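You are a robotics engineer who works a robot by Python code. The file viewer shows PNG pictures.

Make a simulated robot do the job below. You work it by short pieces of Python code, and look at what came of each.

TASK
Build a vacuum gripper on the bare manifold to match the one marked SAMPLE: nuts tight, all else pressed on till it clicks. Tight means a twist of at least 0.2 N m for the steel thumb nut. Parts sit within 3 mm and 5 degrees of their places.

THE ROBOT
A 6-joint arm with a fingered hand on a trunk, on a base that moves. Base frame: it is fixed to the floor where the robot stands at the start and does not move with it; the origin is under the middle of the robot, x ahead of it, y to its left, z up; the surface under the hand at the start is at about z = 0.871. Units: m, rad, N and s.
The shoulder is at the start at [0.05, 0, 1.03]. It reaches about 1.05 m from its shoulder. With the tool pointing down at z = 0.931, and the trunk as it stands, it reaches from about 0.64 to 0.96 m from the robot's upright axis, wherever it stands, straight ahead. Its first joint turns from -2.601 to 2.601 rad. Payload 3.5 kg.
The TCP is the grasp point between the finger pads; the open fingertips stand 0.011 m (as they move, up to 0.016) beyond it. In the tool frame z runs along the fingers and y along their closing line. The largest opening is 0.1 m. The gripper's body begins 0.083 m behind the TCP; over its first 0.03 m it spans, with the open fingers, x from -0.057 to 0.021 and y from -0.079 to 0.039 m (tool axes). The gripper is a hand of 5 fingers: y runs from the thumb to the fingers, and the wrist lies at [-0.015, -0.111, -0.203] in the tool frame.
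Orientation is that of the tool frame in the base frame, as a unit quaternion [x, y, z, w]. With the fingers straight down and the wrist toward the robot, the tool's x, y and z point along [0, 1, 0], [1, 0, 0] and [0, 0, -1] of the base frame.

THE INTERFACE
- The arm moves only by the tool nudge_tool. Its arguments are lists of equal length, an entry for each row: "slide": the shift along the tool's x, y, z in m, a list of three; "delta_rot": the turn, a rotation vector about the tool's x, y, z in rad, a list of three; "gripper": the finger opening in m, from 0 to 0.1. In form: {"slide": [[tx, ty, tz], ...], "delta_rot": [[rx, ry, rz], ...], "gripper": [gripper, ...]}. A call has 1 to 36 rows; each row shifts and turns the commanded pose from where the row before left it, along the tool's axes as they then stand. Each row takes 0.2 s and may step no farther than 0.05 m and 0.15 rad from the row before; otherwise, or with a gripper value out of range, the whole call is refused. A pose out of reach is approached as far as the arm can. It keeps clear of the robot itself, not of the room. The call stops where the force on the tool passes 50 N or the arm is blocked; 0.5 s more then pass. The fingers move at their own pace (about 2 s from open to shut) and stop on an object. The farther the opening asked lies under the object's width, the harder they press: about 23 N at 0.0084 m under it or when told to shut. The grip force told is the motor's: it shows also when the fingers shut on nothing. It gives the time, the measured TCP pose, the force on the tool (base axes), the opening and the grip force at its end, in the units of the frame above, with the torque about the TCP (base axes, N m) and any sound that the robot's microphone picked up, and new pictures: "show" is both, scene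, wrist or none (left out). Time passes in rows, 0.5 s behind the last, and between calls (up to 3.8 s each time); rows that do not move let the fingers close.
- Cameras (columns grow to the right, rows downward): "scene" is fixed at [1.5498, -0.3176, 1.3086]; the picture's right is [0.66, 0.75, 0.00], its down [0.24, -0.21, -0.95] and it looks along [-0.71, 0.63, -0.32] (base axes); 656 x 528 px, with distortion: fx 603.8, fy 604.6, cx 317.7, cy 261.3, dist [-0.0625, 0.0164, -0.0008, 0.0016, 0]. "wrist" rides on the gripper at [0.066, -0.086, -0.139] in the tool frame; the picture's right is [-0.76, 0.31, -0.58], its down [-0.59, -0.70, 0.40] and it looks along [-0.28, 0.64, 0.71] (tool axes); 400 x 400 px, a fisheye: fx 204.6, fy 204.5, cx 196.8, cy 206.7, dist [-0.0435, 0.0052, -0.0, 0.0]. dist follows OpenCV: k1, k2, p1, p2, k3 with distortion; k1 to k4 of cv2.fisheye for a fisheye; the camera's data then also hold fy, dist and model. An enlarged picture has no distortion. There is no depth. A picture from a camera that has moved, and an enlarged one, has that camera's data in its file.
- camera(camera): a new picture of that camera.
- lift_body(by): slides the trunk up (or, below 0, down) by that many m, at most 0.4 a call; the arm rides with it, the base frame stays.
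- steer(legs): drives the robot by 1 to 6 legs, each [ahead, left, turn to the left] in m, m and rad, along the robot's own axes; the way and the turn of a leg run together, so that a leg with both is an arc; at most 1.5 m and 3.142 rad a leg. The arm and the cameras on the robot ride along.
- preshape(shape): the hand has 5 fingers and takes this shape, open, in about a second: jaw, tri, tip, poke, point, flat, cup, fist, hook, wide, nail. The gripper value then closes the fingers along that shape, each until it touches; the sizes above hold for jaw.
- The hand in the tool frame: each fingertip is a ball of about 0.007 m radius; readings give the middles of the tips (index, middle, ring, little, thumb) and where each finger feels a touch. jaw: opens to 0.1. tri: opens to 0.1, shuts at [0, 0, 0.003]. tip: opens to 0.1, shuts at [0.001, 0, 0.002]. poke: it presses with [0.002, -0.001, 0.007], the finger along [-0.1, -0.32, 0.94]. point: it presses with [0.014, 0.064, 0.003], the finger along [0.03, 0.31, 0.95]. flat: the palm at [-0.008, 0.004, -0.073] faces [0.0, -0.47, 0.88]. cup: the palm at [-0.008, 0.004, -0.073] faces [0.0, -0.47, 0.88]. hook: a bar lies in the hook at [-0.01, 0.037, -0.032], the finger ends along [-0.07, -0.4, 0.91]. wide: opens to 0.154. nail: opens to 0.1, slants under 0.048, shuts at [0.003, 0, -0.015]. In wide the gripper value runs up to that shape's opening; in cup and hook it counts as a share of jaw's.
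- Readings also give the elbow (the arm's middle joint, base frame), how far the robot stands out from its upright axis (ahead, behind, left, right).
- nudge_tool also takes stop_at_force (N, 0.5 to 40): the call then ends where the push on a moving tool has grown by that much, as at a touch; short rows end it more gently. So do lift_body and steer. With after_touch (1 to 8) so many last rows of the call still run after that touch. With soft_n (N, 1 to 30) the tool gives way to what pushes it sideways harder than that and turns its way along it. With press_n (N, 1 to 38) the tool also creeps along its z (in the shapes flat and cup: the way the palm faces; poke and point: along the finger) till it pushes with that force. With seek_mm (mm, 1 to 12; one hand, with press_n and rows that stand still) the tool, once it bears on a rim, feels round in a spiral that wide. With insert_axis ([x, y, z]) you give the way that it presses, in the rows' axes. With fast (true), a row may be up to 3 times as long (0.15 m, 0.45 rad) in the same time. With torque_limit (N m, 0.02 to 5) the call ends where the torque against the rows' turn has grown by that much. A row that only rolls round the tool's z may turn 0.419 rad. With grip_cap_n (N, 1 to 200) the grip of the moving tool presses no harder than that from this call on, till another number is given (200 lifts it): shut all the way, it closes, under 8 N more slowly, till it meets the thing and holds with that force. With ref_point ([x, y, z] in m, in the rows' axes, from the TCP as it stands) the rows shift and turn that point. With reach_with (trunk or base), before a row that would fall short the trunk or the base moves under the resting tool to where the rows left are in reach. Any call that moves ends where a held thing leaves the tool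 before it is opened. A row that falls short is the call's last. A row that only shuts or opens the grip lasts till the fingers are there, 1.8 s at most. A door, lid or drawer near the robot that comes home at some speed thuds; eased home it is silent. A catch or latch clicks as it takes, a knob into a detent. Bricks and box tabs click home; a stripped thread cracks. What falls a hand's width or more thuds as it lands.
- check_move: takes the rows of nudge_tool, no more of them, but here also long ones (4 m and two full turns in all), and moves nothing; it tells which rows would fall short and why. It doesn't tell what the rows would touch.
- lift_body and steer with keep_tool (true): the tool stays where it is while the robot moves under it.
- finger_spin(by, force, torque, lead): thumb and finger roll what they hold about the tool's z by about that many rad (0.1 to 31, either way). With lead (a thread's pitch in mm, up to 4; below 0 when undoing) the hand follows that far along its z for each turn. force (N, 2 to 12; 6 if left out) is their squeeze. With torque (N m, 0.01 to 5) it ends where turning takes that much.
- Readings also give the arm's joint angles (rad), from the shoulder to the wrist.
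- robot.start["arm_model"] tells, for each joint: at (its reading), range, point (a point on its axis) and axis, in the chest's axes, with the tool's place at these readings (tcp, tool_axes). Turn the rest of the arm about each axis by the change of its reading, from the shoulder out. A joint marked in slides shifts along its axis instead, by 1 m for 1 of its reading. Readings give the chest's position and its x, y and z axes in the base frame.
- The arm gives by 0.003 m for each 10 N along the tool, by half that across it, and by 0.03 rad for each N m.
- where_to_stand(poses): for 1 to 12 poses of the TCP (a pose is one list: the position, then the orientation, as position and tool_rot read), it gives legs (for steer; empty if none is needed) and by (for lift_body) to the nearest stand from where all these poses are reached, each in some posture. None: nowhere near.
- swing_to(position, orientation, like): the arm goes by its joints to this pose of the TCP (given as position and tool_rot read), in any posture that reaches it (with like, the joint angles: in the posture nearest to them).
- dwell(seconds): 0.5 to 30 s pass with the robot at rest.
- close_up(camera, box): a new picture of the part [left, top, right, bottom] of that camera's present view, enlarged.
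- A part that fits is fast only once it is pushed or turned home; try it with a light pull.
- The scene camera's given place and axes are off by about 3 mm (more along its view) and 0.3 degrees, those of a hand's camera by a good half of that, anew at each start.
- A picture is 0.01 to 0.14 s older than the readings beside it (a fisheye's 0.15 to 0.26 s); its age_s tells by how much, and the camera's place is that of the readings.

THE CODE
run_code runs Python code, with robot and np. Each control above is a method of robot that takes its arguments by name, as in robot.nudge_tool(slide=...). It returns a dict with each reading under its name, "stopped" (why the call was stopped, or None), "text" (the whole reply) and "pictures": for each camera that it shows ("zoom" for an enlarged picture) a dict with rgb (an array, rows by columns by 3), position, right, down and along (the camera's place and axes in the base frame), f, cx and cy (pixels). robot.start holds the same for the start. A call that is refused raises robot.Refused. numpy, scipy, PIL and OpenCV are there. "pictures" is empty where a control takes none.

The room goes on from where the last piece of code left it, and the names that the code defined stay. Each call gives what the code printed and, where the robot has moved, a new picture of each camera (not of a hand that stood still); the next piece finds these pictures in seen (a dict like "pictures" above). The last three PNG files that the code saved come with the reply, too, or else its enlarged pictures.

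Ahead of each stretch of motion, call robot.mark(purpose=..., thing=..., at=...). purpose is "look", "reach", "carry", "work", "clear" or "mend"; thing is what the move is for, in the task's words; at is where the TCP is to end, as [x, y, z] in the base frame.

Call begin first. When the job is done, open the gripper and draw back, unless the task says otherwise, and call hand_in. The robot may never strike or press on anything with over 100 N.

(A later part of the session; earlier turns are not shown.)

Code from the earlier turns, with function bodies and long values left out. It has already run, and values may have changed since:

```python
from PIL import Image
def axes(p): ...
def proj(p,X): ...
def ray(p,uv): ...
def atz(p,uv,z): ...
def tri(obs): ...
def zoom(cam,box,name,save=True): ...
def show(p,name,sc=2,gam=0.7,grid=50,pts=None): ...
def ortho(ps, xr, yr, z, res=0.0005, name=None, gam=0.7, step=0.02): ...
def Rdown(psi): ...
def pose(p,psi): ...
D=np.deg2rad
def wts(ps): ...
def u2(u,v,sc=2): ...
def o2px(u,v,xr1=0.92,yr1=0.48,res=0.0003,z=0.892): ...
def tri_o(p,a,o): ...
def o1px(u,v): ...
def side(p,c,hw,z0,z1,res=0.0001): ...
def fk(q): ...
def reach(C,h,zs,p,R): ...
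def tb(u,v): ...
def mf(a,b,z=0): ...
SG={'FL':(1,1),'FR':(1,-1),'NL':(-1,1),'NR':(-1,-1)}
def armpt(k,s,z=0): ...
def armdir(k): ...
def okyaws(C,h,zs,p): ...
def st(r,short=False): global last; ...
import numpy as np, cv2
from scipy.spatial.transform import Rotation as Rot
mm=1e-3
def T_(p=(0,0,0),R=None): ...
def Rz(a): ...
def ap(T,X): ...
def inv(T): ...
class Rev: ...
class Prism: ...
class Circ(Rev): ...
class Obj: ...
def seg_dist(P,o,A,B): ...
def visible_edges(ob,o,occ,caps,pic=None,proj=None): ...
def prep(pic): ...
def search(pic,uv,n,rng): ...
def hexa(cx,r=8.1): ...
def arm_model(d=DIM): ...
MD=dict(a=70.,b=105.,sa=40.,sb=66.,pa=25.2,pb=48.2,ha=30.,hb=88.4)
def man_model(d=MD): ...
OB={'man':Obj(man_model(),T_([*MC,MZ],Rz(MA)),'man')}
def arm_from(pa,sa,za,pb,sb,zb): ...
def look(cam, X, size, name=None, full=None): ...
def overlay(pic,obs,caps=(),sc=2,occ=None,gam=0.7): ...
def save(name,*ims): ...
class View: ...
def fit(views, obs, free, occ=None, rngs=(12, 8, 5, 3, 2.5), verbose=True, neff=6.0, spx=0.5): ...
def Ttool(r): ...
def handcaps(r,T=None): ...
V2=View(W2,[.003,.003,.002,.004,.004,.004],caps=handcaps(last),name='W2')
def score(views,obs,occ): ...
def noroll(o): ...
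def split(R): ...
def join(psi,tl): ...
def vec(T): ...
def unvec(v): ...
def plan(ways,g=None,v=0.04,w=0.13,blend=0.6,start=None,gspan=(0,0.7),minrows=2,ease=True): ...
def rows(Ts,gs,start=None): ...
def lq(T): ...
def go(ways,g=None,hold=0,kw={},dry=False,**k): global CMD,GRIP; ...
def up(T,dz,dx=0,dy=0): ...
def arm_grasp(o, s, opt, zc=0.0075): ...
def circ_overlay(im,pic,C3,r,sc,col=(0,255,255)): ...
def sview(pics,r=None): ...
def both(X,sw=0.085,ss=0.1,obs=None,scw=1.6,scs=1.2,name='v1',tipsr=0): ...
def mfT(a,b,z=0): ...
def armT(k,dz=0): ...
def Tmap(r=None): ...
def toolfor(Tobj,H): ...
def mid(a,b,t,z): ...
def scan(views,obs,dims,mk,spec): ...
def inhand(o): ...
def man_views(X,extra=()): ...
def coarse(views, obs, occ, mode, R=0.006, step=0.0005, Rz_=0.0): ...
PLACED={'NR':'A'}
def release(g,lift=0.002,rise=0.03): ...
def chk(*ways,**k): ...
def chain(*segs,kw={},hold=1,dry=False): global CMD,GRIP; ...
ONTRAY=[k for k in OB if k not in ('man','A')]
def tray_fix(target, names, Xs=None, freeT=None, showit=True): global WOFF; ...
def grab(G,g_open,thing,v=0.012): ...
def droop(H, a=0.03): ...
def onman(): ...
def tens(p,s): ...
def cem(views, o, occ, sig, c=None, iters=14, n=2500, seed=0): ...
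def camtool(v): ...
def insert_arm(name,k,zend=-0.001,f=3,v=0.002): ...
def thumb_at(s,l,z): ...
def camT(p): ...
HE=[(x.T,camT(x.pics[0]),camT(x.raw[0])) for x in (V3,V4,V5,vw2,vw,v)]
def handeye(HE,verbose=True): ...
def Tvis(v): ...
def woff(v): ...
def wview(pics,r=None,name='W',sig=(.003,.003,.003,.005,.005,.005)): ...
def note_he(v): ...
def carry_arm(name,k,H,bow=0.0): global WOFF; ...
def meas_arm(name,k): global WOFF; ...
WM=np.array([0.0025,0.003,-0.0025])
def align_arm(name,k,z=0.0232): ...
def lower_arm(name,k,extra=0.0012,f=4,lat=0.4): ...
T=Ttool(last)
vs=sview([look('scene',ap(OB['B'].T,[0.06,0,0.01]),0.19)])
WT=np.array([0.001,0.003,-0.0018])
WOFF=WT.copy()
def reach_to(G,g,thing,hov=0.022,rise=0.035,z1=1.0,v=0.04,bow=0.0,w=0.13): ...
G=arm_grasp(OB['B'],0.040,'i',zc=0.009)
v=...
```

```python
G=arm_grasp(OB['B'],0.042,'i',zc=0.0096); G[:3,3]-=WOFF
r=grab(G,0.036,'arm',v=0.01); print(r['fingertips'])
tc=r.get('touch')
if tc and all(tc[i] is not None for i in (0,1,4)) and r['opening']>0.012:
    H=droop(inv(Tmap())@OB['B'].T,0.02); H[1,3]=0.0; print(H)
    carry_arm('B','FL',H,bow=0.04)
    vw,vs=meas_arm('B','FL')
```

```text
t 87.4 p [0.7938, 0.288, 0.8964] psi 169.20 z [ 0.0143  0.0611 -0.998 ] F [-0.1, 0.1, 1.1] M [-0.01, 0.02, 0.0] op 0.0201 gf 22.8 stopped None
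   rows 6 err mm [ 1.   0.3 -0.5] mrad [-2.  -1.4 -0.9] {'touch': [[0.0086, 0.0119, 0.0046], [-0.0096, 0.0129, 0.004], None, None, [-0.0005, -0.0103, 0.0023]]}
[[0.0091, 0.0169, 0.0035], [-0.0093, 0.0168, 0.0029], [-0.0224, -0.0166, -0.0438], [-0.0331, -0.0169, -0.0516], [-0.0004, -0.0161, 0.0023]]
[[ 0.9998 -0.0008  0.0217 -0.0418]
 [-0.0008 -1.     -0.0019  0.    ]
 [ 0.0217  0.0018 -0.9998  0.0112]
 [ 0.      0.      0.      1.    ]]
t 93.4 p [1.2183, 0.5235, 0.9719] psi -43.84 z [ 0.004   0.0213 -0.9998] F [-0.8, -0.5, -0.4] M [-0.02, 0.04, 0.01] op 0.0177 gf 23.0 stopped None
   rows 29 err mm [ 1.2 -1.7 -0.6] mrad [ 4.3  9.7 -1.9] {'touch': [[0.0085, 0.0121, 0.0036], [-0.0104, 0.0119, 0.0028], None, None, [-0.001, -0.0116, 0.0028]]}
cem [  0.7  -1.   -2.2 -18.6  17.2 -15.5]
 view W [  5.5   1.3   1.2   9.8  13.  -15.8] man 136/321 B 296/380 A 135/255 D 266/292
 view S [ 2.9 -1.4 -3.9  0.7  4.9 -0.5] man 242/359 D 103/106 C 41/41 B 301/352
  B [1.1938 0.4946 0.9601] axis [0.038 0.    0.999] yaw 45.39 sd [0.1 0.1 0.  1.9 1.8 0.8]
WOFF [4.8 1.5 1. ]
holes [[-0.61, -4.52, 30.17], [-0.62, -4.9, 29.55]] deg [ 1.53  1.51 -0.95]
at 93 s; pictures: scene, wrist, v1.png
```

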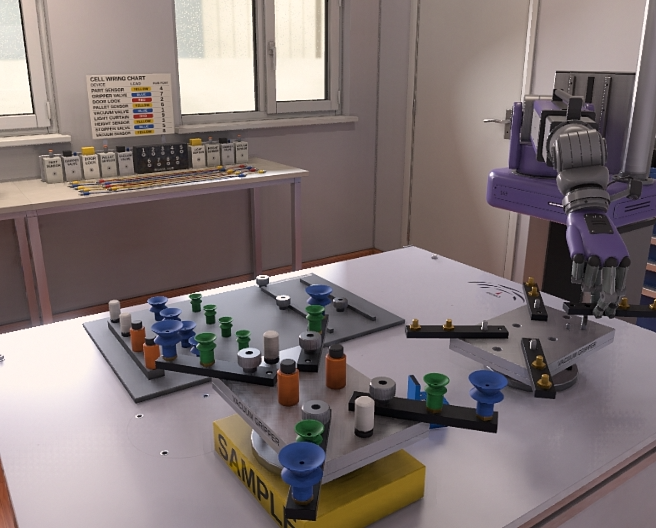

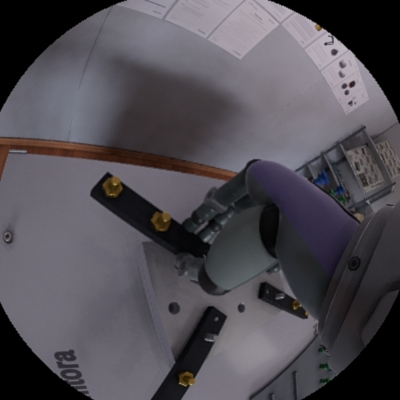

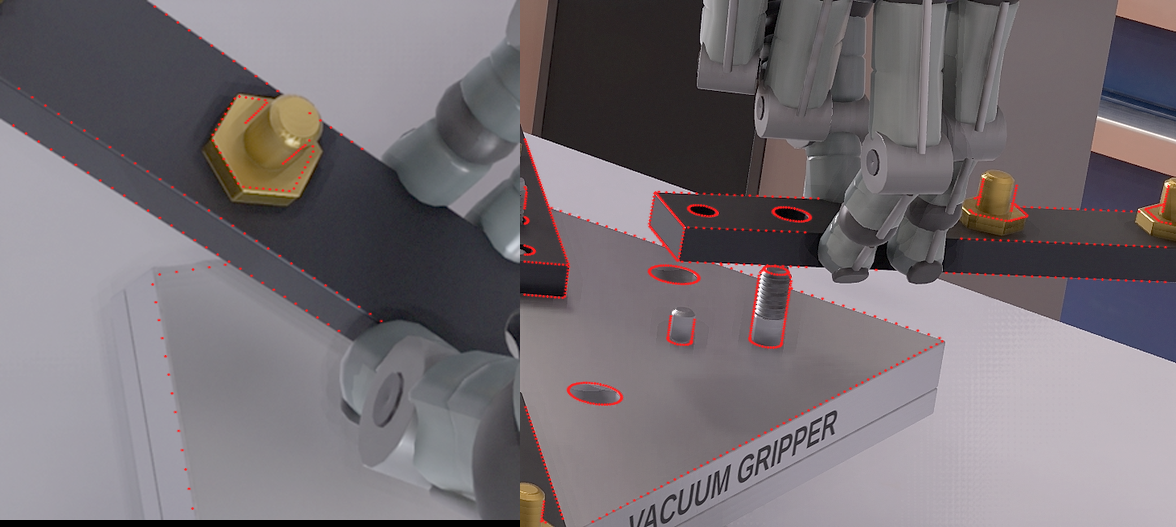

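```python
def flat(o):
    R=o.T[:3,:3]; o.T[:3,:3]=Rz(np.arctan2(R[1,0],R[0,0])); o.T[2,3]=OB['man'].T[2,3]
def refit_placed(keys):
    Sf=robot.camera(camera='scene')['pictures']['scene']
    for k in keys:
        o=OB[PLACED[k]]; flat(o); vs=sview([look('scene',ap(o.T,[0.064,0,0.008]),0.17,full=Sf)])
        fit([vs],[o],{o.name:[.002,.002,0,0,0,.02]},occ=onman(),rngs=(6,4,2.5),verbose=False)
        E=inv(armT(k))@o.T; print(k,'pin,stud,n2 offsets',np.round((ap(E,[[0,0,0],[0.0234,0,0],[0.1237,0,0]])*1000-[[0,0,0],[23.4,0,0],[123.7,0,0]])[:,:2],2).tolist(),'yaw %.2f'%np.rad2deg(np.arctan2(E[1,0],E[0,0])))
refit_placed(['NR','NL','FR'])
def landmarks():
    L=[mfT(0,0.0884),mfT(0,-0.0884),mfT(0.03,0),mfT(-0.03,0)]
    for k in SG:
        A=armT(k)
        if k in PLACED: L+=[ap(A,[0.012,0,0.012]),ap(A,[0.0755,0,0.012]),ap(A,[0.12,0,0.012])]
        else: L+=[ap(A,[0.012,0,0.005])]
    return np.array(L)
def man_views(X,extra=(),nmax=7):
    Wf=robot.camera(camera='wrist')['pictures']['wrist']; Sf=robot.camera(camera='scene')['pictures']['scene']
    pts=[X]+list(extra); L=landmarks(); o=np.array(Wf['position']); caps=handcaps(last,Tmap()); ok=np.ones(len(L),bool)
    for A,B,r_ in caps: ok&=seg_dist(L,o,A,B)>r_
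    c=proj(Wf,L); ok&=(np.hypot(c[:,0]-197,c[:,1]-207)<190)&(c[:,1]<385)&(c[:,0]<300)
    for i in np.argsort(np.linalg.norm(L-Tmap()[:3,3],axis=1)):
        if ok[i] and len(pts)<nmax+1 and min(np.linalg.norm(L[i]-q) for q in pts)>0.028: pts.append(L[i])
    return wview([look('wrist',q,0.065,full=Wf) for q in pts]),Sf
WOFF=WM.copy(); OB['B'].T=Tmap()@H
vw,vs=meas_arm('B','FL')
save('v2',*[overlay(p,onman(),vw.caps,sc=0.8,gam=.5) for p in vw.pics[2:7]])
```

```text
NR pin,stud,n2 offsets [[-0.03, -0.1], [-0.03, 0.36], [-0.05, 2.3]] yaw 1.11
NL pin,stud,n2 offsets [[0.12, -0.62], [0.12, -0.7], [0.12, -1.07]] yaw -0.21
FR pin,stud,n2 offsets [[0.43, 0.33], [0.42, 0.73], [0.41, 2.44]] yaw 0.98
cem [  0.4  -0.6  -0.8 -10.2  32.5  -4.6]
 view W [ 3.3  2.8 -0.5  0.7  7.9 -8.7] man 417/526 B 242/311 D 500/610 A 262/347
 view S [ 2.9 -1.4 -3.9  0.7  4.9 -0.5] man 245/360 D 101/104 C 42/43 B 281/347
  B [1.1932 0.4947 0.9599] axis [0.036 0.007 0.999] yaw 45.82 sd [0.1 0.1 0.  1.8 1.8 0.9]
WOFF [4.1 1.9 0.3]
holes [[-0.94, -4.03, 29.92], [-0.95, -4.23, 29.23]] deg [ 1.2   1.69 -0.52]
at 93 s; pictures: v1.png, v2.png
```

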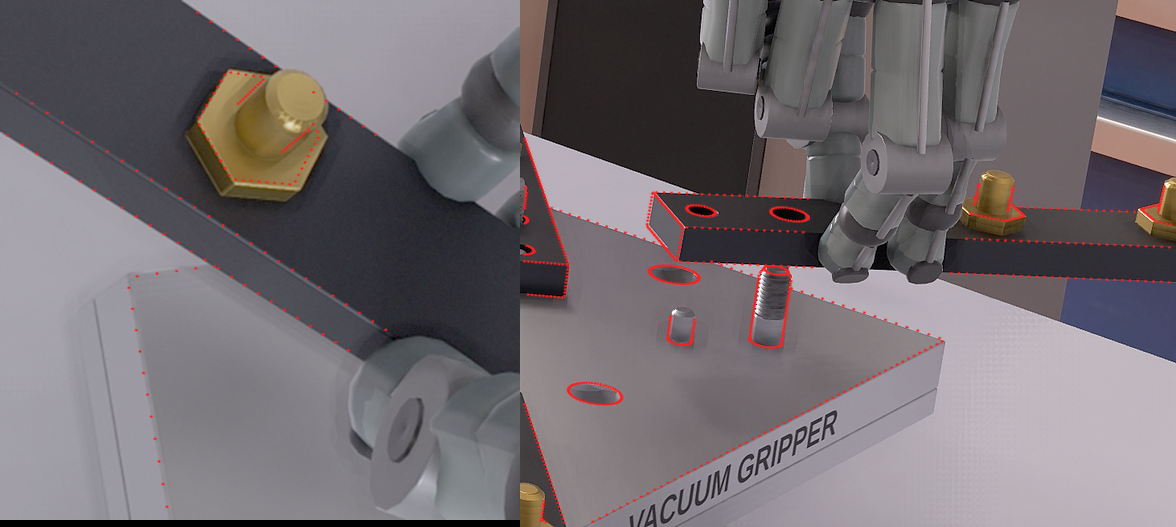

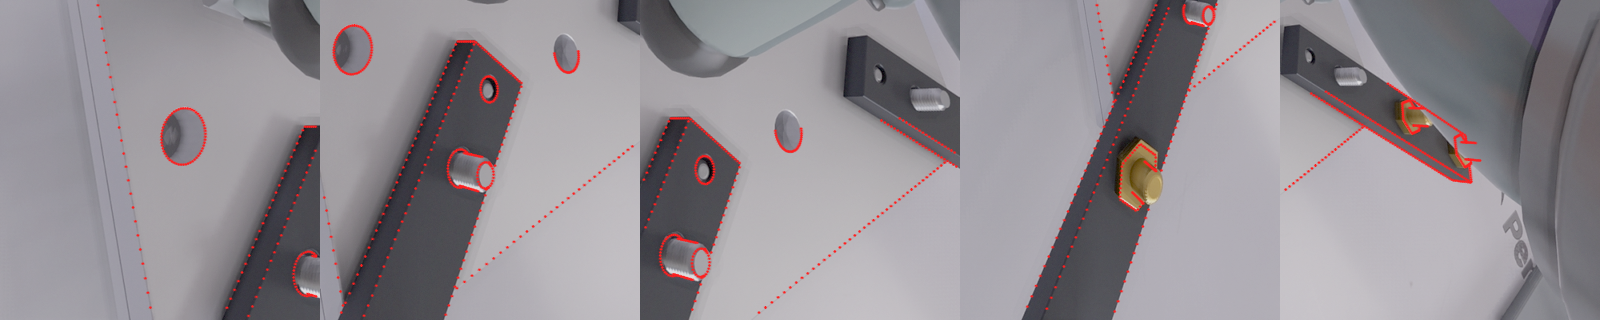

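```python
OB['B'].T=OB['B'].T@T_([0,0,0.01])@T_(R=Rot.from_rotvec([-0.01,0,0]).as_matrix())@T_([0,0,-0.01])
vw,vs=align_arm('B','FL',z=0.0235)
```

```text
t 94.7 p [1.217, 0.5276, 0.9662] psi -43.23 z [ 0.0348  0.0303 -0.9989] F [0.3, 0.4, -0.3] M [-0.02, 0.03, 0.0] op 0.0177 gf 23.2 stopped None
   rows 5 err mm [ 1.7  0.5 -0.5] mrad [-5.  -2.8  1.5] {'touch': [[0.0081, 0.0118, 0.0042], [-0.0098, 0.0119, 0.0033], None, None, [-0.0008, -0.012, 0.0029]]}
cem [-0.5  0.3  1.2  9.4  7.3  2.1]
 view W [ 3.7  2.5 -3.9  1.2  4.6 -1.3] man 590/760 B 246/308 D 489/575 A 397/691
 view S [ 2.9 -1.4 -3.9  0.7  4.9 -0.5] man 203/304 D 100/104 C 56/56 B 296/336
  B [1.1915 0.4988 0.953 ] axis [ 0.005 -0.005  1.   ] yaw 46.60 sd [0.1 0.1 0.  1.8 1.8 0.8]
WOFF [ 3.5  1.7 -0.8]
holes [[0.81, -0.02, 23.07], [0.81, 0.1, 23.07]] deg [ 0.4  -0.    0.28]
at 95 s; pictures: scene, wrist, v1.png
```

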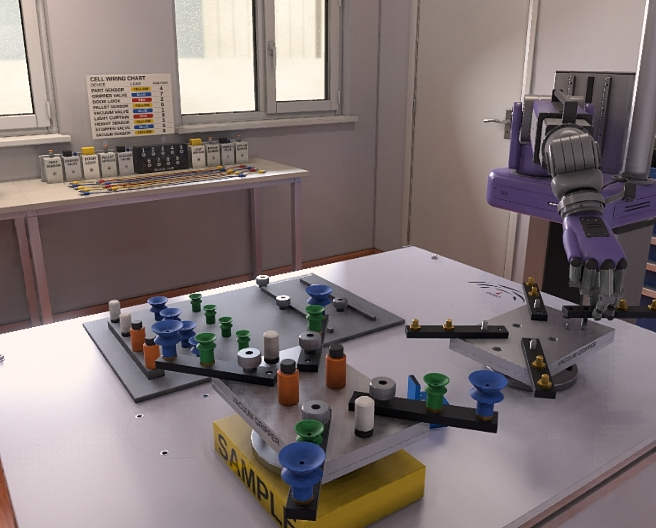

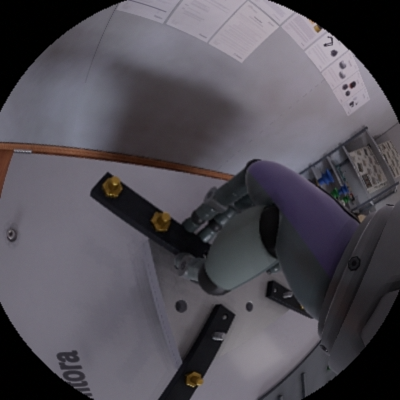

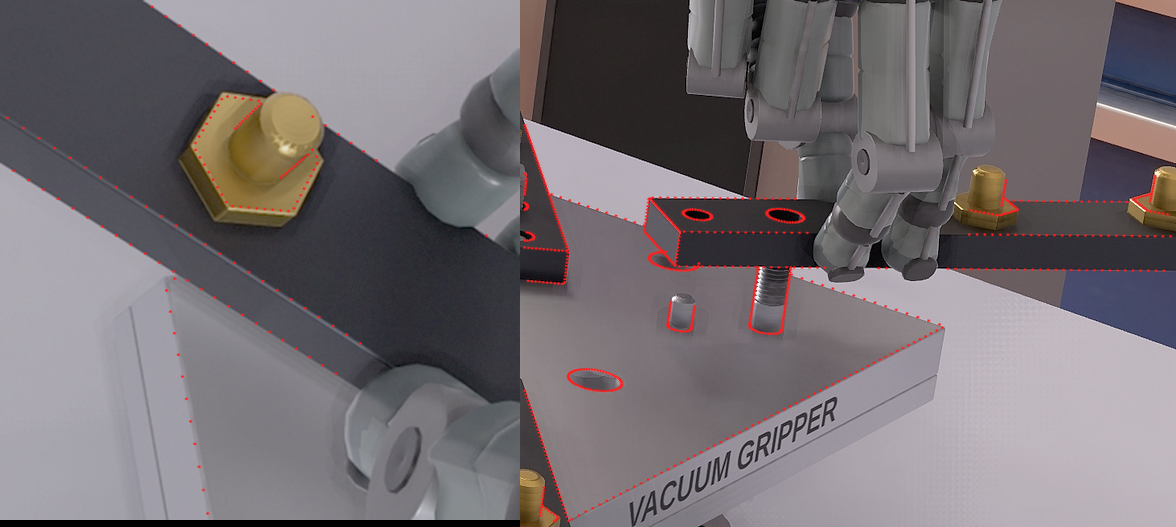

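```python
vw,vs=lower_arm('B','FL',extra=0.002,f=4.5,lat=1.0)
```

```text
t 98.3 p [1.2165, 0.5253, 0.9453] psi -43.23 z [ 0.0348  0.0303 -0.9989] F [-1.1, -0.1, 1.1] M [-0.02, 0.07, 0.01] op 0.0177 gf 23.0 stopped stopped in row 15: the force on the tool changed by as much as was asked; the commanded pose now lies on the row's line, as far along as the tool got
   rows 15 err mm [-0.  -1.6  4.2] mrad [ 0.  0. -0.] {'touch': [[0.0092, 0.0123, 0.004], [-0.0098, 0.0131, 0.0046], None, None, [-0.0007, -0.0122, 0.0027]], 'stopped in row 15': "the force on the tool changed by as much as was asked; the commanded pose now lies on the row's line, as far along as the tool got"}
cem [-0.1  0.  -0.  -9.9 -3.5  0.4]
 view W [ 4.6  3.4 -4.   3.   2.7 -3.1] man 505/725 B 251/322 D 471/557 A 109/375
 view S [ 2.9 -1.4 -3.9  0.7  4.9 -0.5] man 154/244 D 79/80 C 77/78 B 301/343
  B [1.191  0.4984 0.9315] axis [0.008 0.001 1.   ] yaw 46.78 sd [0.1 0.1 0.  1.7 1.8 0.8]
WOFF [ 3.7  3.8 -1.9]
holes [[0.18, 0.03, 1.5], [0.18, 0.22, 1.36]] deg [0.3  0.34 0.46]
at 98 s; pictures: scene, wrist, v1.png
```

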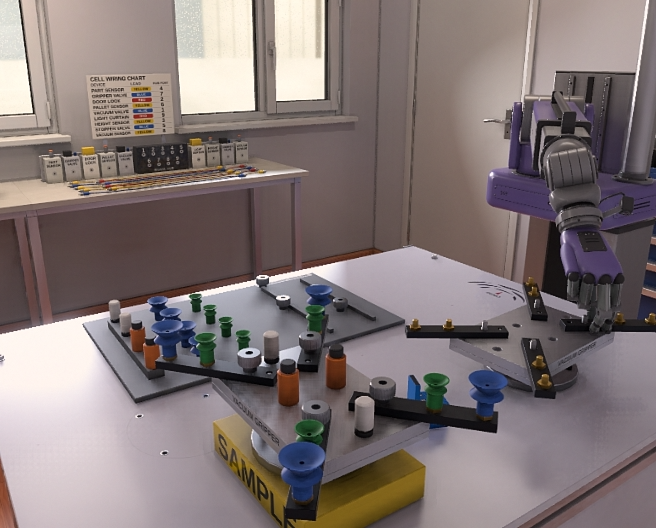

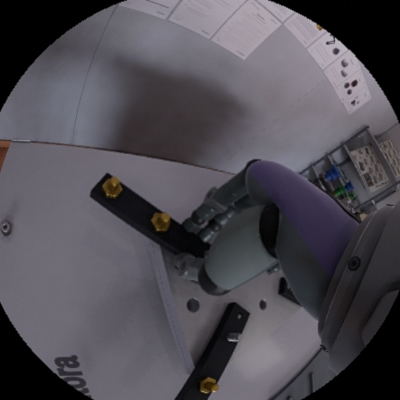

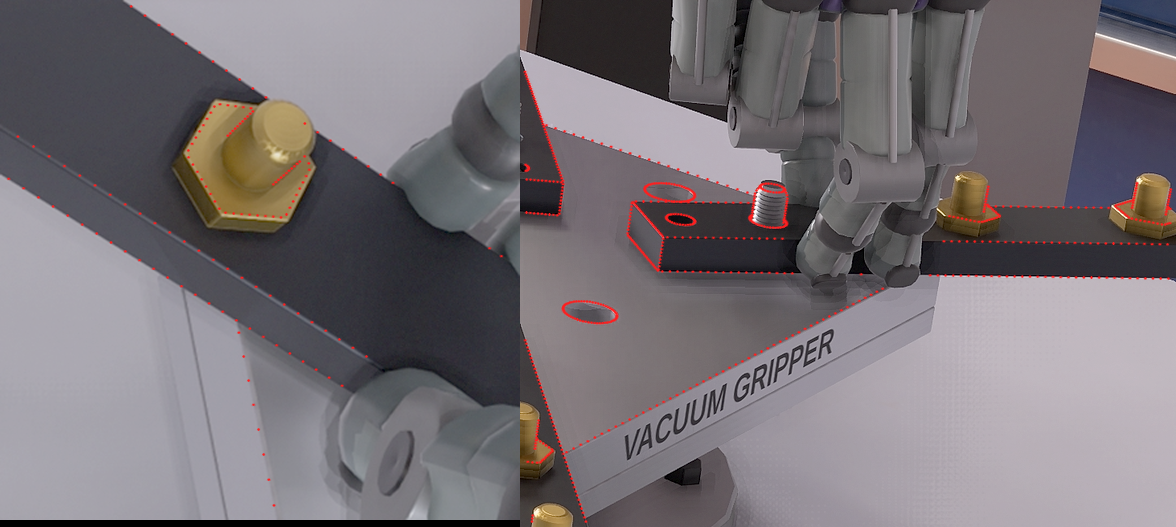

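```python
T=Ttool(last); robot.mark(purpose='work',thing='arm',at=[float(x) for x in up(T,-0.002)[:3,3]])
r=chain(([up(T,-0.0022)],None,dict(minrows=2)),hold=1)
T=Ttool(last); robot.mark(purpose='clear',thing='arm',at=[float(x) for x in up(T,0.03)[:3,3]])
r=chain(([up(T,0.0015)],0.022,dict(minrows=1)),([up(T,0.0015)],0.036,dict(minrows=1)),hold=0)
OB['B'].T=armT('FL',0.0005); vw,vs=meas_arm('B','FL')
```

```text
t 98.9 p [1.2163, 0.525, 0.9452] psi -43.23 z [ 0.0348  0.0303 -0.9989] F [0.6, 0.9, 4.2] M [-0.04, 0.02, 0.02] op 0.0177 gf 22.8 stopped None
   rows 3 err mm [-0.2 -0.3  2.1] mrad [ 0.  0. -0.] {'touch': [[0.008, 0.0121, 0.0044], [-0.0117, 0.0128, 0.0055], None, None, [0.0002, -0.014, 0.0039]]}
t 101.6 p [1.215, 0.5251, 0.9456] psi -43.23 z [ 0.034   0.0321 -0.9989] F [0.1, -0.1, 3.1] M [-0.01, -0.05, -0.01] op 0.0377 gf 0.0 stopped None
   rows 2 err mm [-1.3  0.1 -1.1] mrad [1.8 0.8 0. ] {'touch': [None, [-0.013, 0.0271, 0.0121], None, None, [0.0035, -0.0309, 0.0119]]}
cem [ -0.2   0.   -0.2  -4.1  -1.9 -17. ]
 view W [ 3.3  3.6 -4.   2.   3.8  0.1] man 368/497 B 273/331 D 464/525 A 43/58
 view S [ 2.9 -1.4 -3.9  0.7  4.9 -0.5] man 166/247 D 78/80 C 83/83 B 273/334
  B [1.1909 0.4977 0.9301] axis [0.    0.002 1.   ] yaw 45.52 sd [0.  0.1 0.  1.8 1.7 0.7]
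WOFF [ 4.4  2.9 -2.2]
holes [[-0.38, -0.38, 0.16], [-0.38, -0.71, 0.13]] deg [-0.08  0.09 -0.8 ]
at 102 s; pictures: scene, wrist, v1.png
```

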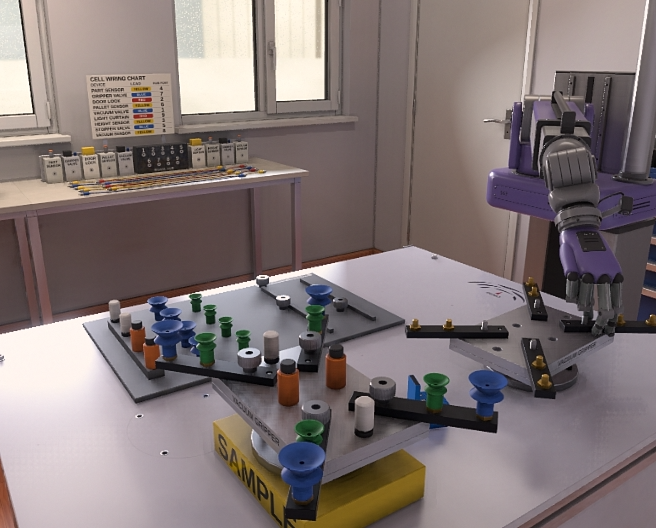

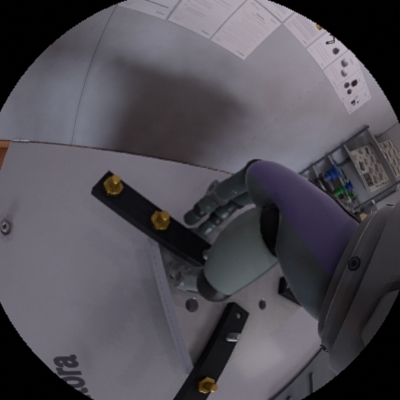

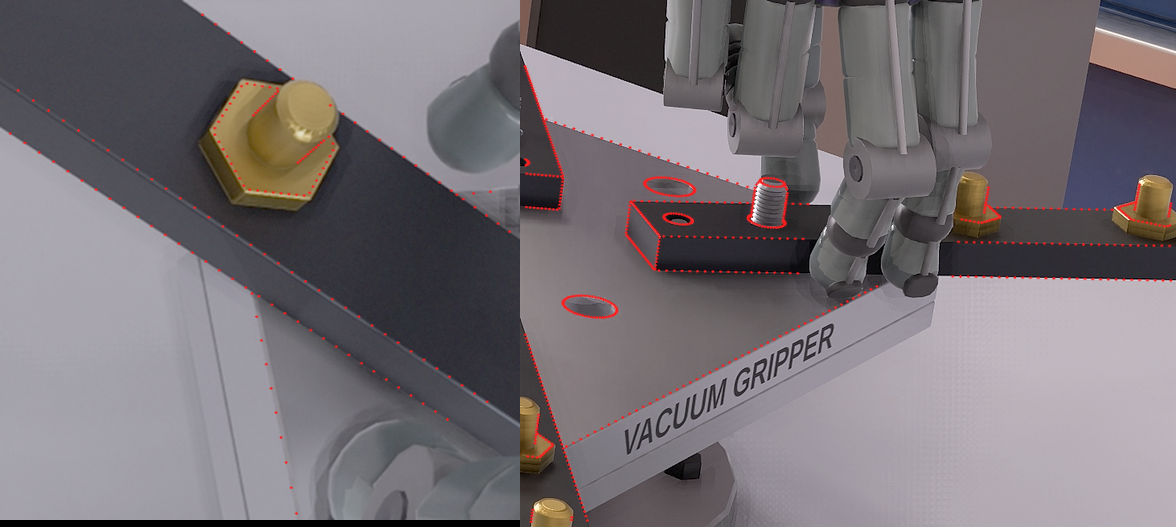

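```python
PLACED['FL']='B'; flat(OB['B'])
o=ortho(V2.pics,[0.59,0.91],[0.27,0.46],0.8845,res=0.0004,name='o1',gam=0.6)
im=np.array(Image.open('o1.png'))
for k in ('N1','N2','N3','N4'):
    c=OB[k].T[:3,3]; cv2.circle(im,(int((0.46-c[1])/0.0004),int((0.91-c[0])/0.0004)),int(0.013/0.0004),(255,0,0),1)
save('o1',im)
```

```text
at 102 s; pictures: o1.png
```

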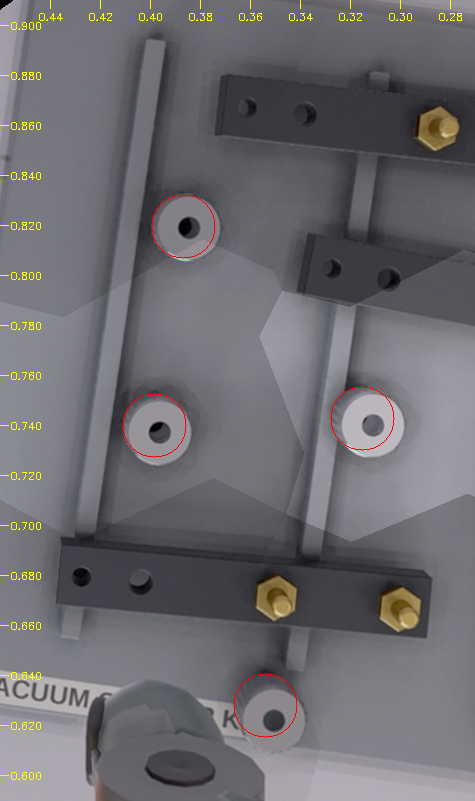

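```python
T=Ttool(last); robot.mark(purpose='clear',thing='arm',at=[float(x) for x in up(T,0.05)[:3,3]])
r=chain(([up(T,0.05)],None,dict(v=0.025)),hold=0)
WOFF=np.array([0.0015,0.0028,-0.0018]); NZ=0.0152
def rev_grasp(o,zc,psi,tipz=0.0025,dx=0.0):
    R=Rdown(psi); return T_(o.T[:3,3]+[0,0,zc+tipz]-WOFF-R@np.array([dx,0,0]),R)
G=rev_grasp(OB['N1'],NZ,D(-25))
robot.mark(purpose='reach',thing='steel thumb nut',at=[float(x) for x in G[:3,3]])
r=st(robot.preshape(shape='tip')); GRIP=0.1
def travel(G,g,hov,z1=1.0,v=0.04,bow=0.0,w=0.13):
    T=Ttool(last); v0=vec(T); v1=vec(G); z2=G[2,3]+hov+0.045
    return chain(([mid(v0,v1,0.5,z1),mid(v0,v1,0.96,z2),up(G,hov+0.02),up(G,hov)],g,dict(v=v,w=w,gspan=(0.0,0.7))))
r=travel(G,0.042,0.024); print(r['fingertips'])
v=tray_fix('N1',['N1','N2','N3'],Xs=[ap(OB[k].T,[0,0,0.013]) for k in ('N1','N2','N3')]); note_he(v)
```

```text
t 103.1 p [1.2147, 0.5259, 0.9937] psi -43.23 z [ 0.034   0.0321 -0.9989] F [-0.2, 1.2, 0.3] M [0.01, -0.01, 0.01] op 0.0374 gf 0.0 stopped None
   rows 5 err mm [-0.3  0.8 -1.9] mrad [-0. -0. -0.] {}
t 104.0 p [1.2147, 0.5258, 0.9934] psi -43.23 z [ 0.034   0.0321 -0.9989] F [0.1, -0.3, 0.2] M [0.01, 0.03, 0.01] op 0.0989 gf 0.0 stopped None
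{'shape': 'tip', 'fingertips': [[0.0013, 0.0552, -0.0012], [-0.0092, -0.0103, -0.0264], [-0.0228, -0.0172, -0.0412], [-0.0331, -0.0164, -0.0491], [0.0007, -0.0567, 0.0028]], 'joint angles': [-0.674, 1.599, 0.0, 0.087, 0.241, -0.988, -0.326], 'trunk travel left (down, up)': [-0.676, 0.034], 'robot x, y, heading': [0.8297, 1.12, -1.703], 'chest position': [0.832, 1.1204, 1.18]}
t 107.3 p [0.8175, 0.3841, 0.9181] psi -25.01 z [ 0.0057  0.006  -1.    ] F [0.3, -0.1, -0.9] M [0.04, -0.02, -0.01] op 0.0405 gf 0.1 stopped None
   rows 15 err mm [-0.3  0.3 -1.7] mrad [ 6.  -5.7 -0.1] {}
[[-0.0001, 0.0277, 0.0045], [-0.0089, -0.0124, -0.0332], [-0.0233, -0.0168, -0.0401], [-0.0331, -0.0164, -0.0491], [-0.0004, -0.0291, 0.0034]]
coarse [-0.5  1.5  0. ]
 view W [ 2.4  2.9 -2.5 -0.7  2.5  0.3] N1 110/202 N2 191/240 N3 160/268
WOFF [1.9 2.6 0.3]
at 107 s; pictures: scene, wrist, v1.png
```

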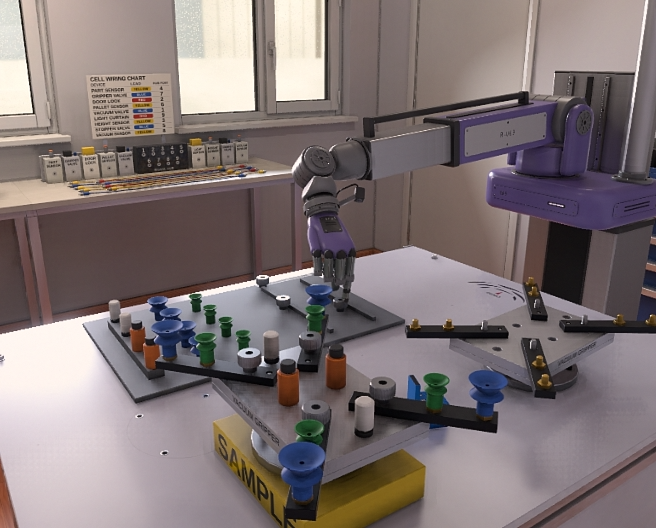

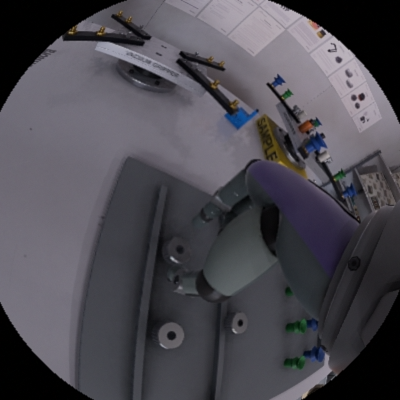

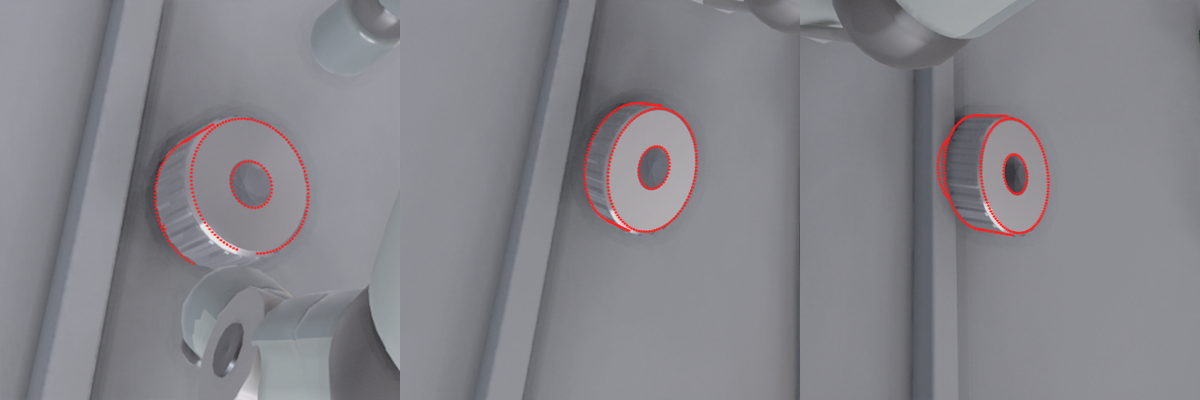

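```python
G=rev_grasp(OB['N1'],NZ,D(-25),tipz=0.0035); print(G[:3,3]-Ttool(last)[:3,3])
r=grab(G,0.038,'steel thumb nut',v=0.01); print(r['fingertips'])
def near_views(X,names,size=0.065):
    Wf=robot.camera(camera='wrist')['pictures']['wrist']
    return wview([look('wrist',q,size,full=Wf) for q in [X]+[ap(OB[k].T,[0,0,0.013]) for k in names]])
vw=near_views(ap(OB['N1'].T,[0,0,0.013]),['N2','N3']); obs=[OB[k] for k in ('N1','N2','N3')]
coarse([vw],obs[1:],obs,'cam',R=0.004); fit([vw],obs,{'N1':[.002,.002,.0003,.01,.01,0]},rngs=(10,6,4,2.5)); WOFF=woff(vw); note_he(vw); H=inhand(OB['N1']); print(WOFF,H)
save('v1',overlay(vw.pics[0],obs,vw.caps,sc=1.5,gam=.5))
```

```text
[-0.0001 -0.0001 -0.0233]
t 110.1 p [0.8179, 0.3839, 0.8953] psi -25.07 z [ 0.  0. -1.] F [0.3, 0.3, -0.5] M [0.03, -0.01, -0.02] op 0.0216 gf 23.1 stopped None
   rows 6 err mm [ 0.5 -0.1  0.5] mrad [ 0.   0.  -1.2] {'touch': [[0.001, 0.0113, 0.003], None, None, None, [-0.0005, -0.0137, 0.0037]]}
[[0.0012, 0.0159, 0.0027], [-0.0102, -0.0146, -0.0398], [-0.0231, -0.0193, -0.048], [-0.0308, -0.0184, -0.057], [0.0, -0.0188, 0.0024]]
 view W [ 3.3  3.9 -1.2  7.4 13.1 -2.2] N1 88/140 N2 234/241 N3 159/275
  N1 [0.8197 0.3876 0.8763] axis [-0.013 -0.019  1.   ] yaw -0.01 sd [0.2 0.2 0.3 4.6 6.5 0. ]
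[0.0017 0.0041 0.0006] [[ 0.4235  0.9056 -0.0228 -0.0003]
 [ 0.9058 -0.4237 -0.0037  0.0003]
 [-0.0131 -0.0191 -0.9997  0.0196]
 [ 0.      0.      0.      1.    ]]
at 110 s; pictures: scene, wrist, v1.png
```

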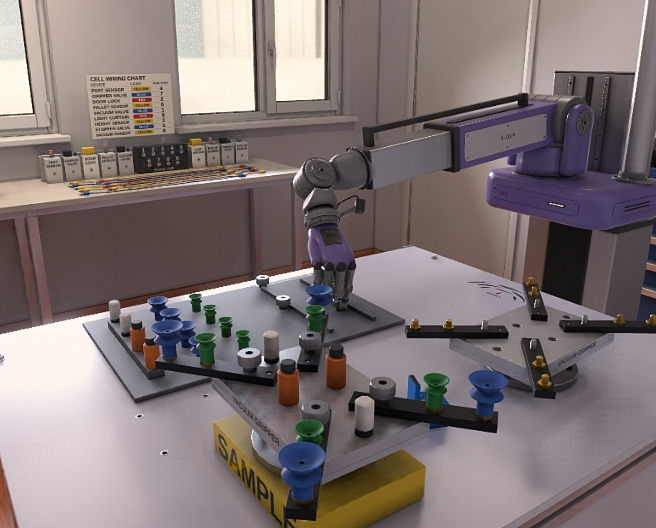

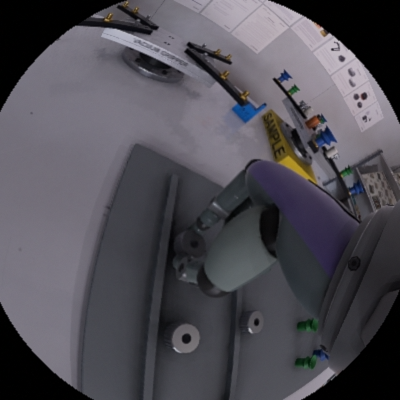

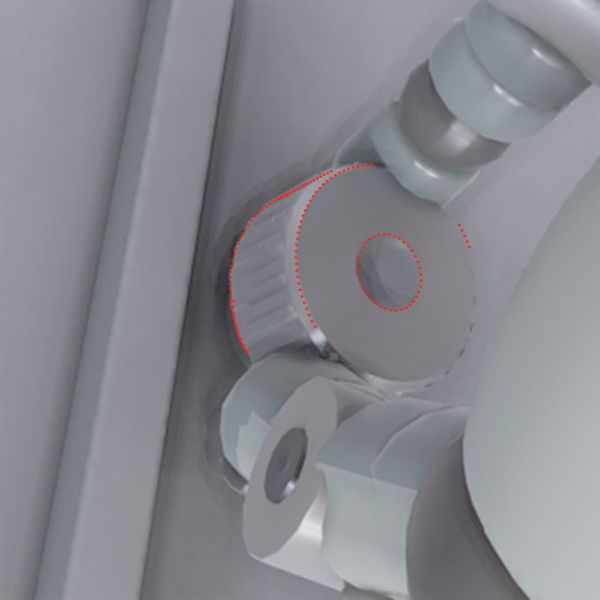

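```python
def handcaps(r,T=None):
    T=Ttool(r) if T is None else T; f=np.array(r['fingertips']); out=[]
    for i in (0,1):
        if f[i][2]<-0.015: continue
        k=np.array([f[i][0]*0.9,0.035+0.5*(f[i][1]-0.02),-0.04]); out+=[(f[i],k,0.0085),(k,np.array([f[i][0],0.03,-0.085]),0.012)]
    k=np.array([0.002,-0.031+0.6*(f[4][1]+0.01),-0.022]); k2=np.array([0.002,-0.040,-0.065]); out+=[(f[4],k,0.0095),(k,k2,0.0115),(k2,np.array([0.0,-0.035,-0.11]),0.019)]
    return [(ap(T,a),ap(T,b),r_) for a,b,r_ in out]
def studP(k): a,b=SG[k]; return mfT(a*MD['sa']*mm,b*MD['sb']*mm,0)
def axis_tool(P,Hh,psi,level=1.0):
    # tool pose that puts the held part's origin at P (map) with its axis upright
    R=Rdown(psi); a=R@Hh[:3,2]; c=np.cross(a,[0,0,1.]); R=Rot.from_rotvec(level*c/max(np.linalg.norm(c),1e-9)*np.arcsin(min(1,np.linalg.norm(c)))).as_matrix()@R
    return T_(P-R@Hh[:3,3]-WOFF,R)
def carry_rev(name,P,Hh,psi,thing,hov,bow=0.0,z1=1.02,rise=0.04):
    global WOFF
    WOFF=WM.copy(); Tp=axis_tool(P+[0,0,hov],Hh,psi); T=Ttool(last); v0=vec(T); v1=vec(Tp); z1=max(z1,Tp[2,3]+0.03)
    robot.mark(purpose='carry',thing=thing,at=[float(x) for x in up(Tp,-hov)[:3,3]])
    r=chain(([up(T,rise),up(mid(v0,v1,0.12,T[2,3]+rise+0.04),0,0,bow*0.6),up(mid(v0,v1,0.5,z1),0,0,bow),mid(v0,v1,0.97,z1),Tp],None,dict(v=0.035,w=0.12)))
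    OB[name].T=Tmap()@Hh
    if name in ONTRAY: ONTRAY.remove(name)
FITTED=[]
def onman(): return [OB['man']]+[OB[n] for n in PLACED.values()]+[OB[n] for n in FITTED]
def meas_rev(name,P,zc=0.012,tilt=0.04,ssz=0.09,quick=False):
    global WOFF
    o=OB[name]; H0=inhand(o); X=ap(o.T,[0,0,zc]); vw,Sf=man_views(X,nmax=6); vs=sview([look('scene',X,ssz,full=Sf)]); fixed=onman(); occ=fixed+[o]
    coarse([vw],fixed,occ,'cam',R=0.005)
    fit([vw],fixed,{},occ=occ,rngs=(8,5,3),verbose=False); WOFF=woff(vw); o.T=Tmap()@H0; vs.caps=vw.caps=handcaps(last,Tmap())
    c=cem([vw,vs],o,occ,[.0012,.0012,.0012,tilt,tilt,0],c=Tmap()[:3,3])
    s=fit([vw,vs],occ,{name:[.003,.003,.003,.05,.05,0]},rngs=(6,4,2.5,2.5),verbose=False); WOFF=woff(vw); note_he(vw); Hh=inhand(o)
    print('cem',c,'inliers',{k[0]:'%d/%d'%(a[1],a[0]) for k,a in s.items() if k[1]==name},'landmarks %d/%d'%tuple(np.sum([a for k,a in s.items() if k[0]=='W' and k[1]!=name],0)[::-1]),'WOFF',np.round(WOFF*1000,1))
    print('offset mm',np.round((o.T[:3,3]-P)*1000,2),'tilt deg',np.round(np.rad2deg(o.T[:2,2]),2),'in hand',np.round(Hh[:3,3]*1000,1),np.round(np.rad2deg(Hh[:2,2]),1))
    save('v1',overlay(vw.pics[0],occ,vw.caps,sc=1.3,gam=.5),overlay(vs.pics[0],occ,vs.caps,sc=1)); return vw,vs
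WM=np.array([0.0035,0.0027,-0.002])
H=T_([0,-0.001,0.0185],np.diag([1.,-1,-1]))
carry_rev('N1',studP('FL'),H,D(-100),'steel thumb nut',0.027)
vw,vs=meas_rev('N1',studP('FL'))
```

```text
t 114.0 p [1.2038, 0.5103, 0.9768] psi -100.10 z [-0.0063 -0.0035 -1.    ] F [0.0, -0.3, 0.4] M [0.01, -0.02, -0.03] op 0.0212 gf 23.3 stopped None
   rows 18 err mm [ 0.4 -1.1 -0.7] mrad [-3.5  6.3 -1.7] {'touch': [[-0.0001, 0.0116, 0.0028], None, None, None, [-0.0001, -0.0146, 0.0026]]}
cem [  0.1   0.8   0.5   6.4 -11.5   0. ] inliers {'W': '314/458', 'S': '51/172'} landmarks 957/1435 WOFF [ 1.8  3.  -0.2]
offset mm [-1.43 -0.91 27.42] tilt deg [-1.29  0.22] in hand [-0.1 -1.  19.2] [-1.6  0.3]
at 114 s; pictures: scene, wrist, v1.png
```

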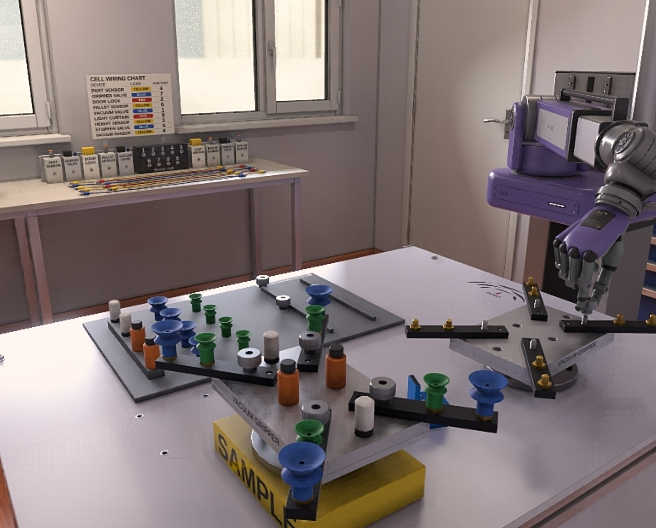

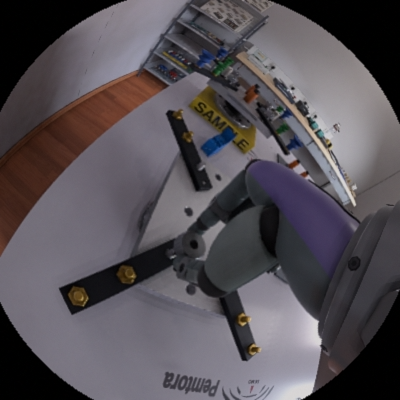

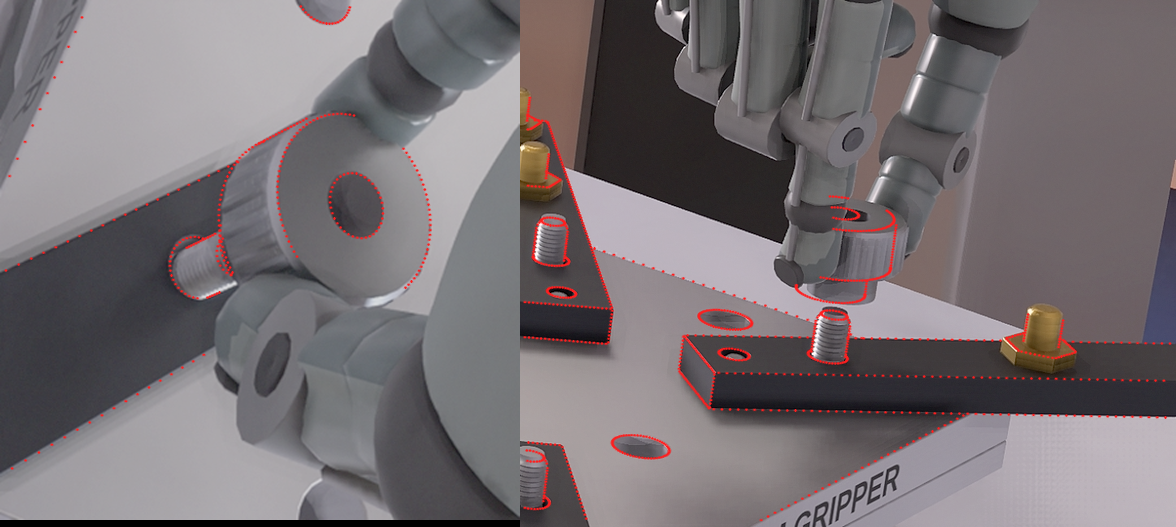

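```python
def lin(views,obs,occ,c,per=220):
    Dd=[]
    for v in views:
        for raw,p in zip(v.raw,v.pics):
            Xs=[];Ts=[]
            for o in obs:
                Pl,Tl=visible_edges(o,p['position'],occ,v.caps,p,proj)
                if len(Pl): Xs.append(ap(o.T,Pl)); Ts.append(Tl@o.T[:3,:3].T)
            if sum(map(len,Xs))<10: continue
            X=np.vstack(Xs);Tw=np.vstack(Ts); k=max(1,len(X)//per); X=X[::k];Tw=Tw[::k]
            uv=proj(p,X); t=proj(p,X+1e-4*Tw)-uv; t/=np.linalg.norm(t,axis=1,keepdims=True)+1e-12
            J=np.stack([(proj(p,X+1e-4*e)-uv)/1e-4 for e in np.eye(3)]+[(proj(p,X+1e-3*np.cross(e,X-c))-uv)/1e-3 for e in np.eye(3)],-1); Dd.append((raw,uv,t,J,k*getattr(v,'wt',1.)))
    return Dd
def cem_run(Dd,sig,iters=14,n=2000,seed=0):
    rs=np.random.RandomState(seed); sig=np.array(sig,float); m=np.zeros(6); Cv=np.diag(sig**2)+1e-16*np.eye(6)
    for it in range(iters):
        s=3. if it<4 else 2. if it<8 else 1.2; G=rs.multivariate_normal(m,Cv,n); tot=np.zeros(n)
        for raw,uv,t,J,k in Dd:
            xx,xy,yy=tens(raw,s); h,w=xx.shape; Q=uv[None]+np.einsum('nij,gj->gni',J,G)
            iu=np.clip(np.rint(Q[...,0]).astype(int),0,w-1); iv=np.clip(np.rint(Q[...,1]).astype(int),0,h-1); A,B,C_=xx[iv,iu],xy[iv,iu],yy[iv,iu]
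            gn=np.sqrt(np.maximum(t[:,1]**2*A-2*t[:,0]*t[:,1]*B+t[:,0]**2*C_,0)); gt=np.sqrt(np.maximum(t[:,0]**2*A+2*t[:,0]*t[:,1]*B+t[:,1]**2*C_,0))
            tot+=k*np.sqrt(np.clip(gn-1.5*gt,0,0.03)).sum(1)
        e=G[np.argsort(-tot)[:50]]; m=e.mean(0); Cv=1.6*np.cov(e.T)+np.diag((0.02*sig)**2)+1e-16*np.eye(6)
    return m,np.sort(tot)[-20:].mean()
def best_cem(Dd,sig,tries=2): return max([cem_run(Dd,sig,seed=s) for s in range(tries)],key=lambda a:a[1])[0]
def cem(views,o,occ,sig,c=None):
    c=o.T[:3,3].copy() if c is None else c; m=best_cem(lin(views,[o],occ,c),sig)
    Rm=Rot.from_rotvec(m[3:]).as_matrix(); o.T[:3,3]=c+m[:3]+Rm@(o.T[:3,3]-c); o.T[:3,:3]=Rm@o.T[:3,:3]; return np.round(m*1000,1)
def cem_cam(v,obs,occ,sig=(.0018,.0018,.0015,.005,.005,.005)):
    c=Tmap()[:3,3]; m=best_cem(lin([v],obs,occ,c,per=150),sig); Ri=Rot.from_rotvec(-m[3:]); o=np.array(v.raw[0]['position'])+v.d[:3]
    v.d[:3]+=c+Ri.apply(o-c-m[:3])-o; v.d[3:]=(Ri*Rot.from_rotvec(v.d[3:])).as_rotvec(); return np.round(m*1000,1)
refit_placed(['NR','NL','FR','FL'])
def meas_rev(name,P,zc=0.012,tilt=0.04,ssz=0.09,lm=False):
    global WOFF
    o=OB[name]; H0=inhand(o); X=ap(o.T,[0,0,zc]); vw,Sf=man_views(X,nmax=6); vs=sview([look('scene',X,ssz,full=Sf)]); fixed=onman(); occ=fixed+[o]
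    cc=cem_cam(vw,fixed,occ)
    s0=fit([vw],fixed,{},occ=occ,rngs=(5,3,2.5),verbose=False); WOFF=woff(vw); o.T=Tmap()@H0; vs.caps=vw.caps=handcaps(last,Tmap())
    v1=View(vw.raw[:1],np.zeros(6),vw.caps,'W'); v1.d=vw.d.copy(); v1.d0=vw.d.copy(); v1.sig=np.array([2e-4,2e-4,3e-4,5e-4,5e-4,5e-4]); vs.wt=2.
    c=cem([v1,vs],o,occ,[.0012,.0012,.0012,tilt,tilt,0],c=Tmap()[:3,3])
    s=fit([v1,vs],[o],{name:[.003,.003,.003,.05,.05,0]},occ=occ,rngs=(5,3,2.5,2.5),verbose=False); note_he(vw); Hh=inhand(o)
    print('cam',cc,'cem',c,'inliers',{k[0]:'%d/%d'%(a[1],a[0]) for k,a in s.items() if k[1]==name},'landmarks %d/%d'%tuple(np.sum(list(s0.values()),0)[::-1]),'WOFF',np.round(WOFF*1000,1),'strain',np.round((v1.d-v1.d0)[:3]*1000,1))
    print('offset mm',np.round((o.T[:3,3]-P)*1000,2),'tilt deg',np.round(np.rad2deg(o.T[:2,2]),2),'in hand',np.round(Hh[:3,3]*1000,1),np.round(np.rad2deg(Hh[:2,2]),1))
    save('v1',overlay(v1.pics[0],occ,vw.caps,sc=1.3,gam=.5),overlay(vs.pics[0],occ,vs.caps,sc=1))
    if lm: save('v2',*[overlay(p,fixed,vw.caps,sc=0.8,gam=.5,occ=occ) for p in vw.pics[1:6]])
    return vw,vs
WOFF=WM.copy(); OB['N1'].T=Tmap()@H; HE.pop()
vw,vs=meas_rev('N1',studP('FL'),lm=True)
```

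```text
NR pin,stud,n2 offsets [[-0.01, -0.16], [-0.02, 0.29], [-0.04, 2.22]] yaw 1.11
NL pin,stud,n2 offsets [[0.06, -0.63], [0.06, -0.71], [0.06, -1.06]] yaw -0.20
FR pin,stud,n2 offsets [[0.52, 0.37], [0.51, 0.77], [0.5, 2.46]] yaw 0.97
FL pin,stud,n2 offsets [[-0.55, 0.01], [-0.55, -0.32], [-0.56, -1.74]] yaw -0.81
cam [ 1.4 -1.1 -3.4 -1.3  1.1 -2. ] cem [-0.2 -0.3 -1.7 -3.3 55.5 -0. ] inliers {'W': '99/167', 'S': '100/171'} landmarks 907/1387 WOFF [2.3 4.  1. ] strain [ 0.3  0.  -0.6]
offset mm [-1.81 -0.54 27.51] tilt deg [3.63 1.74] in hand [-0.7 -0.2 20.4] [ 2.9 -2.1]
at 114 s; pictures: v1.png, v2.png
```

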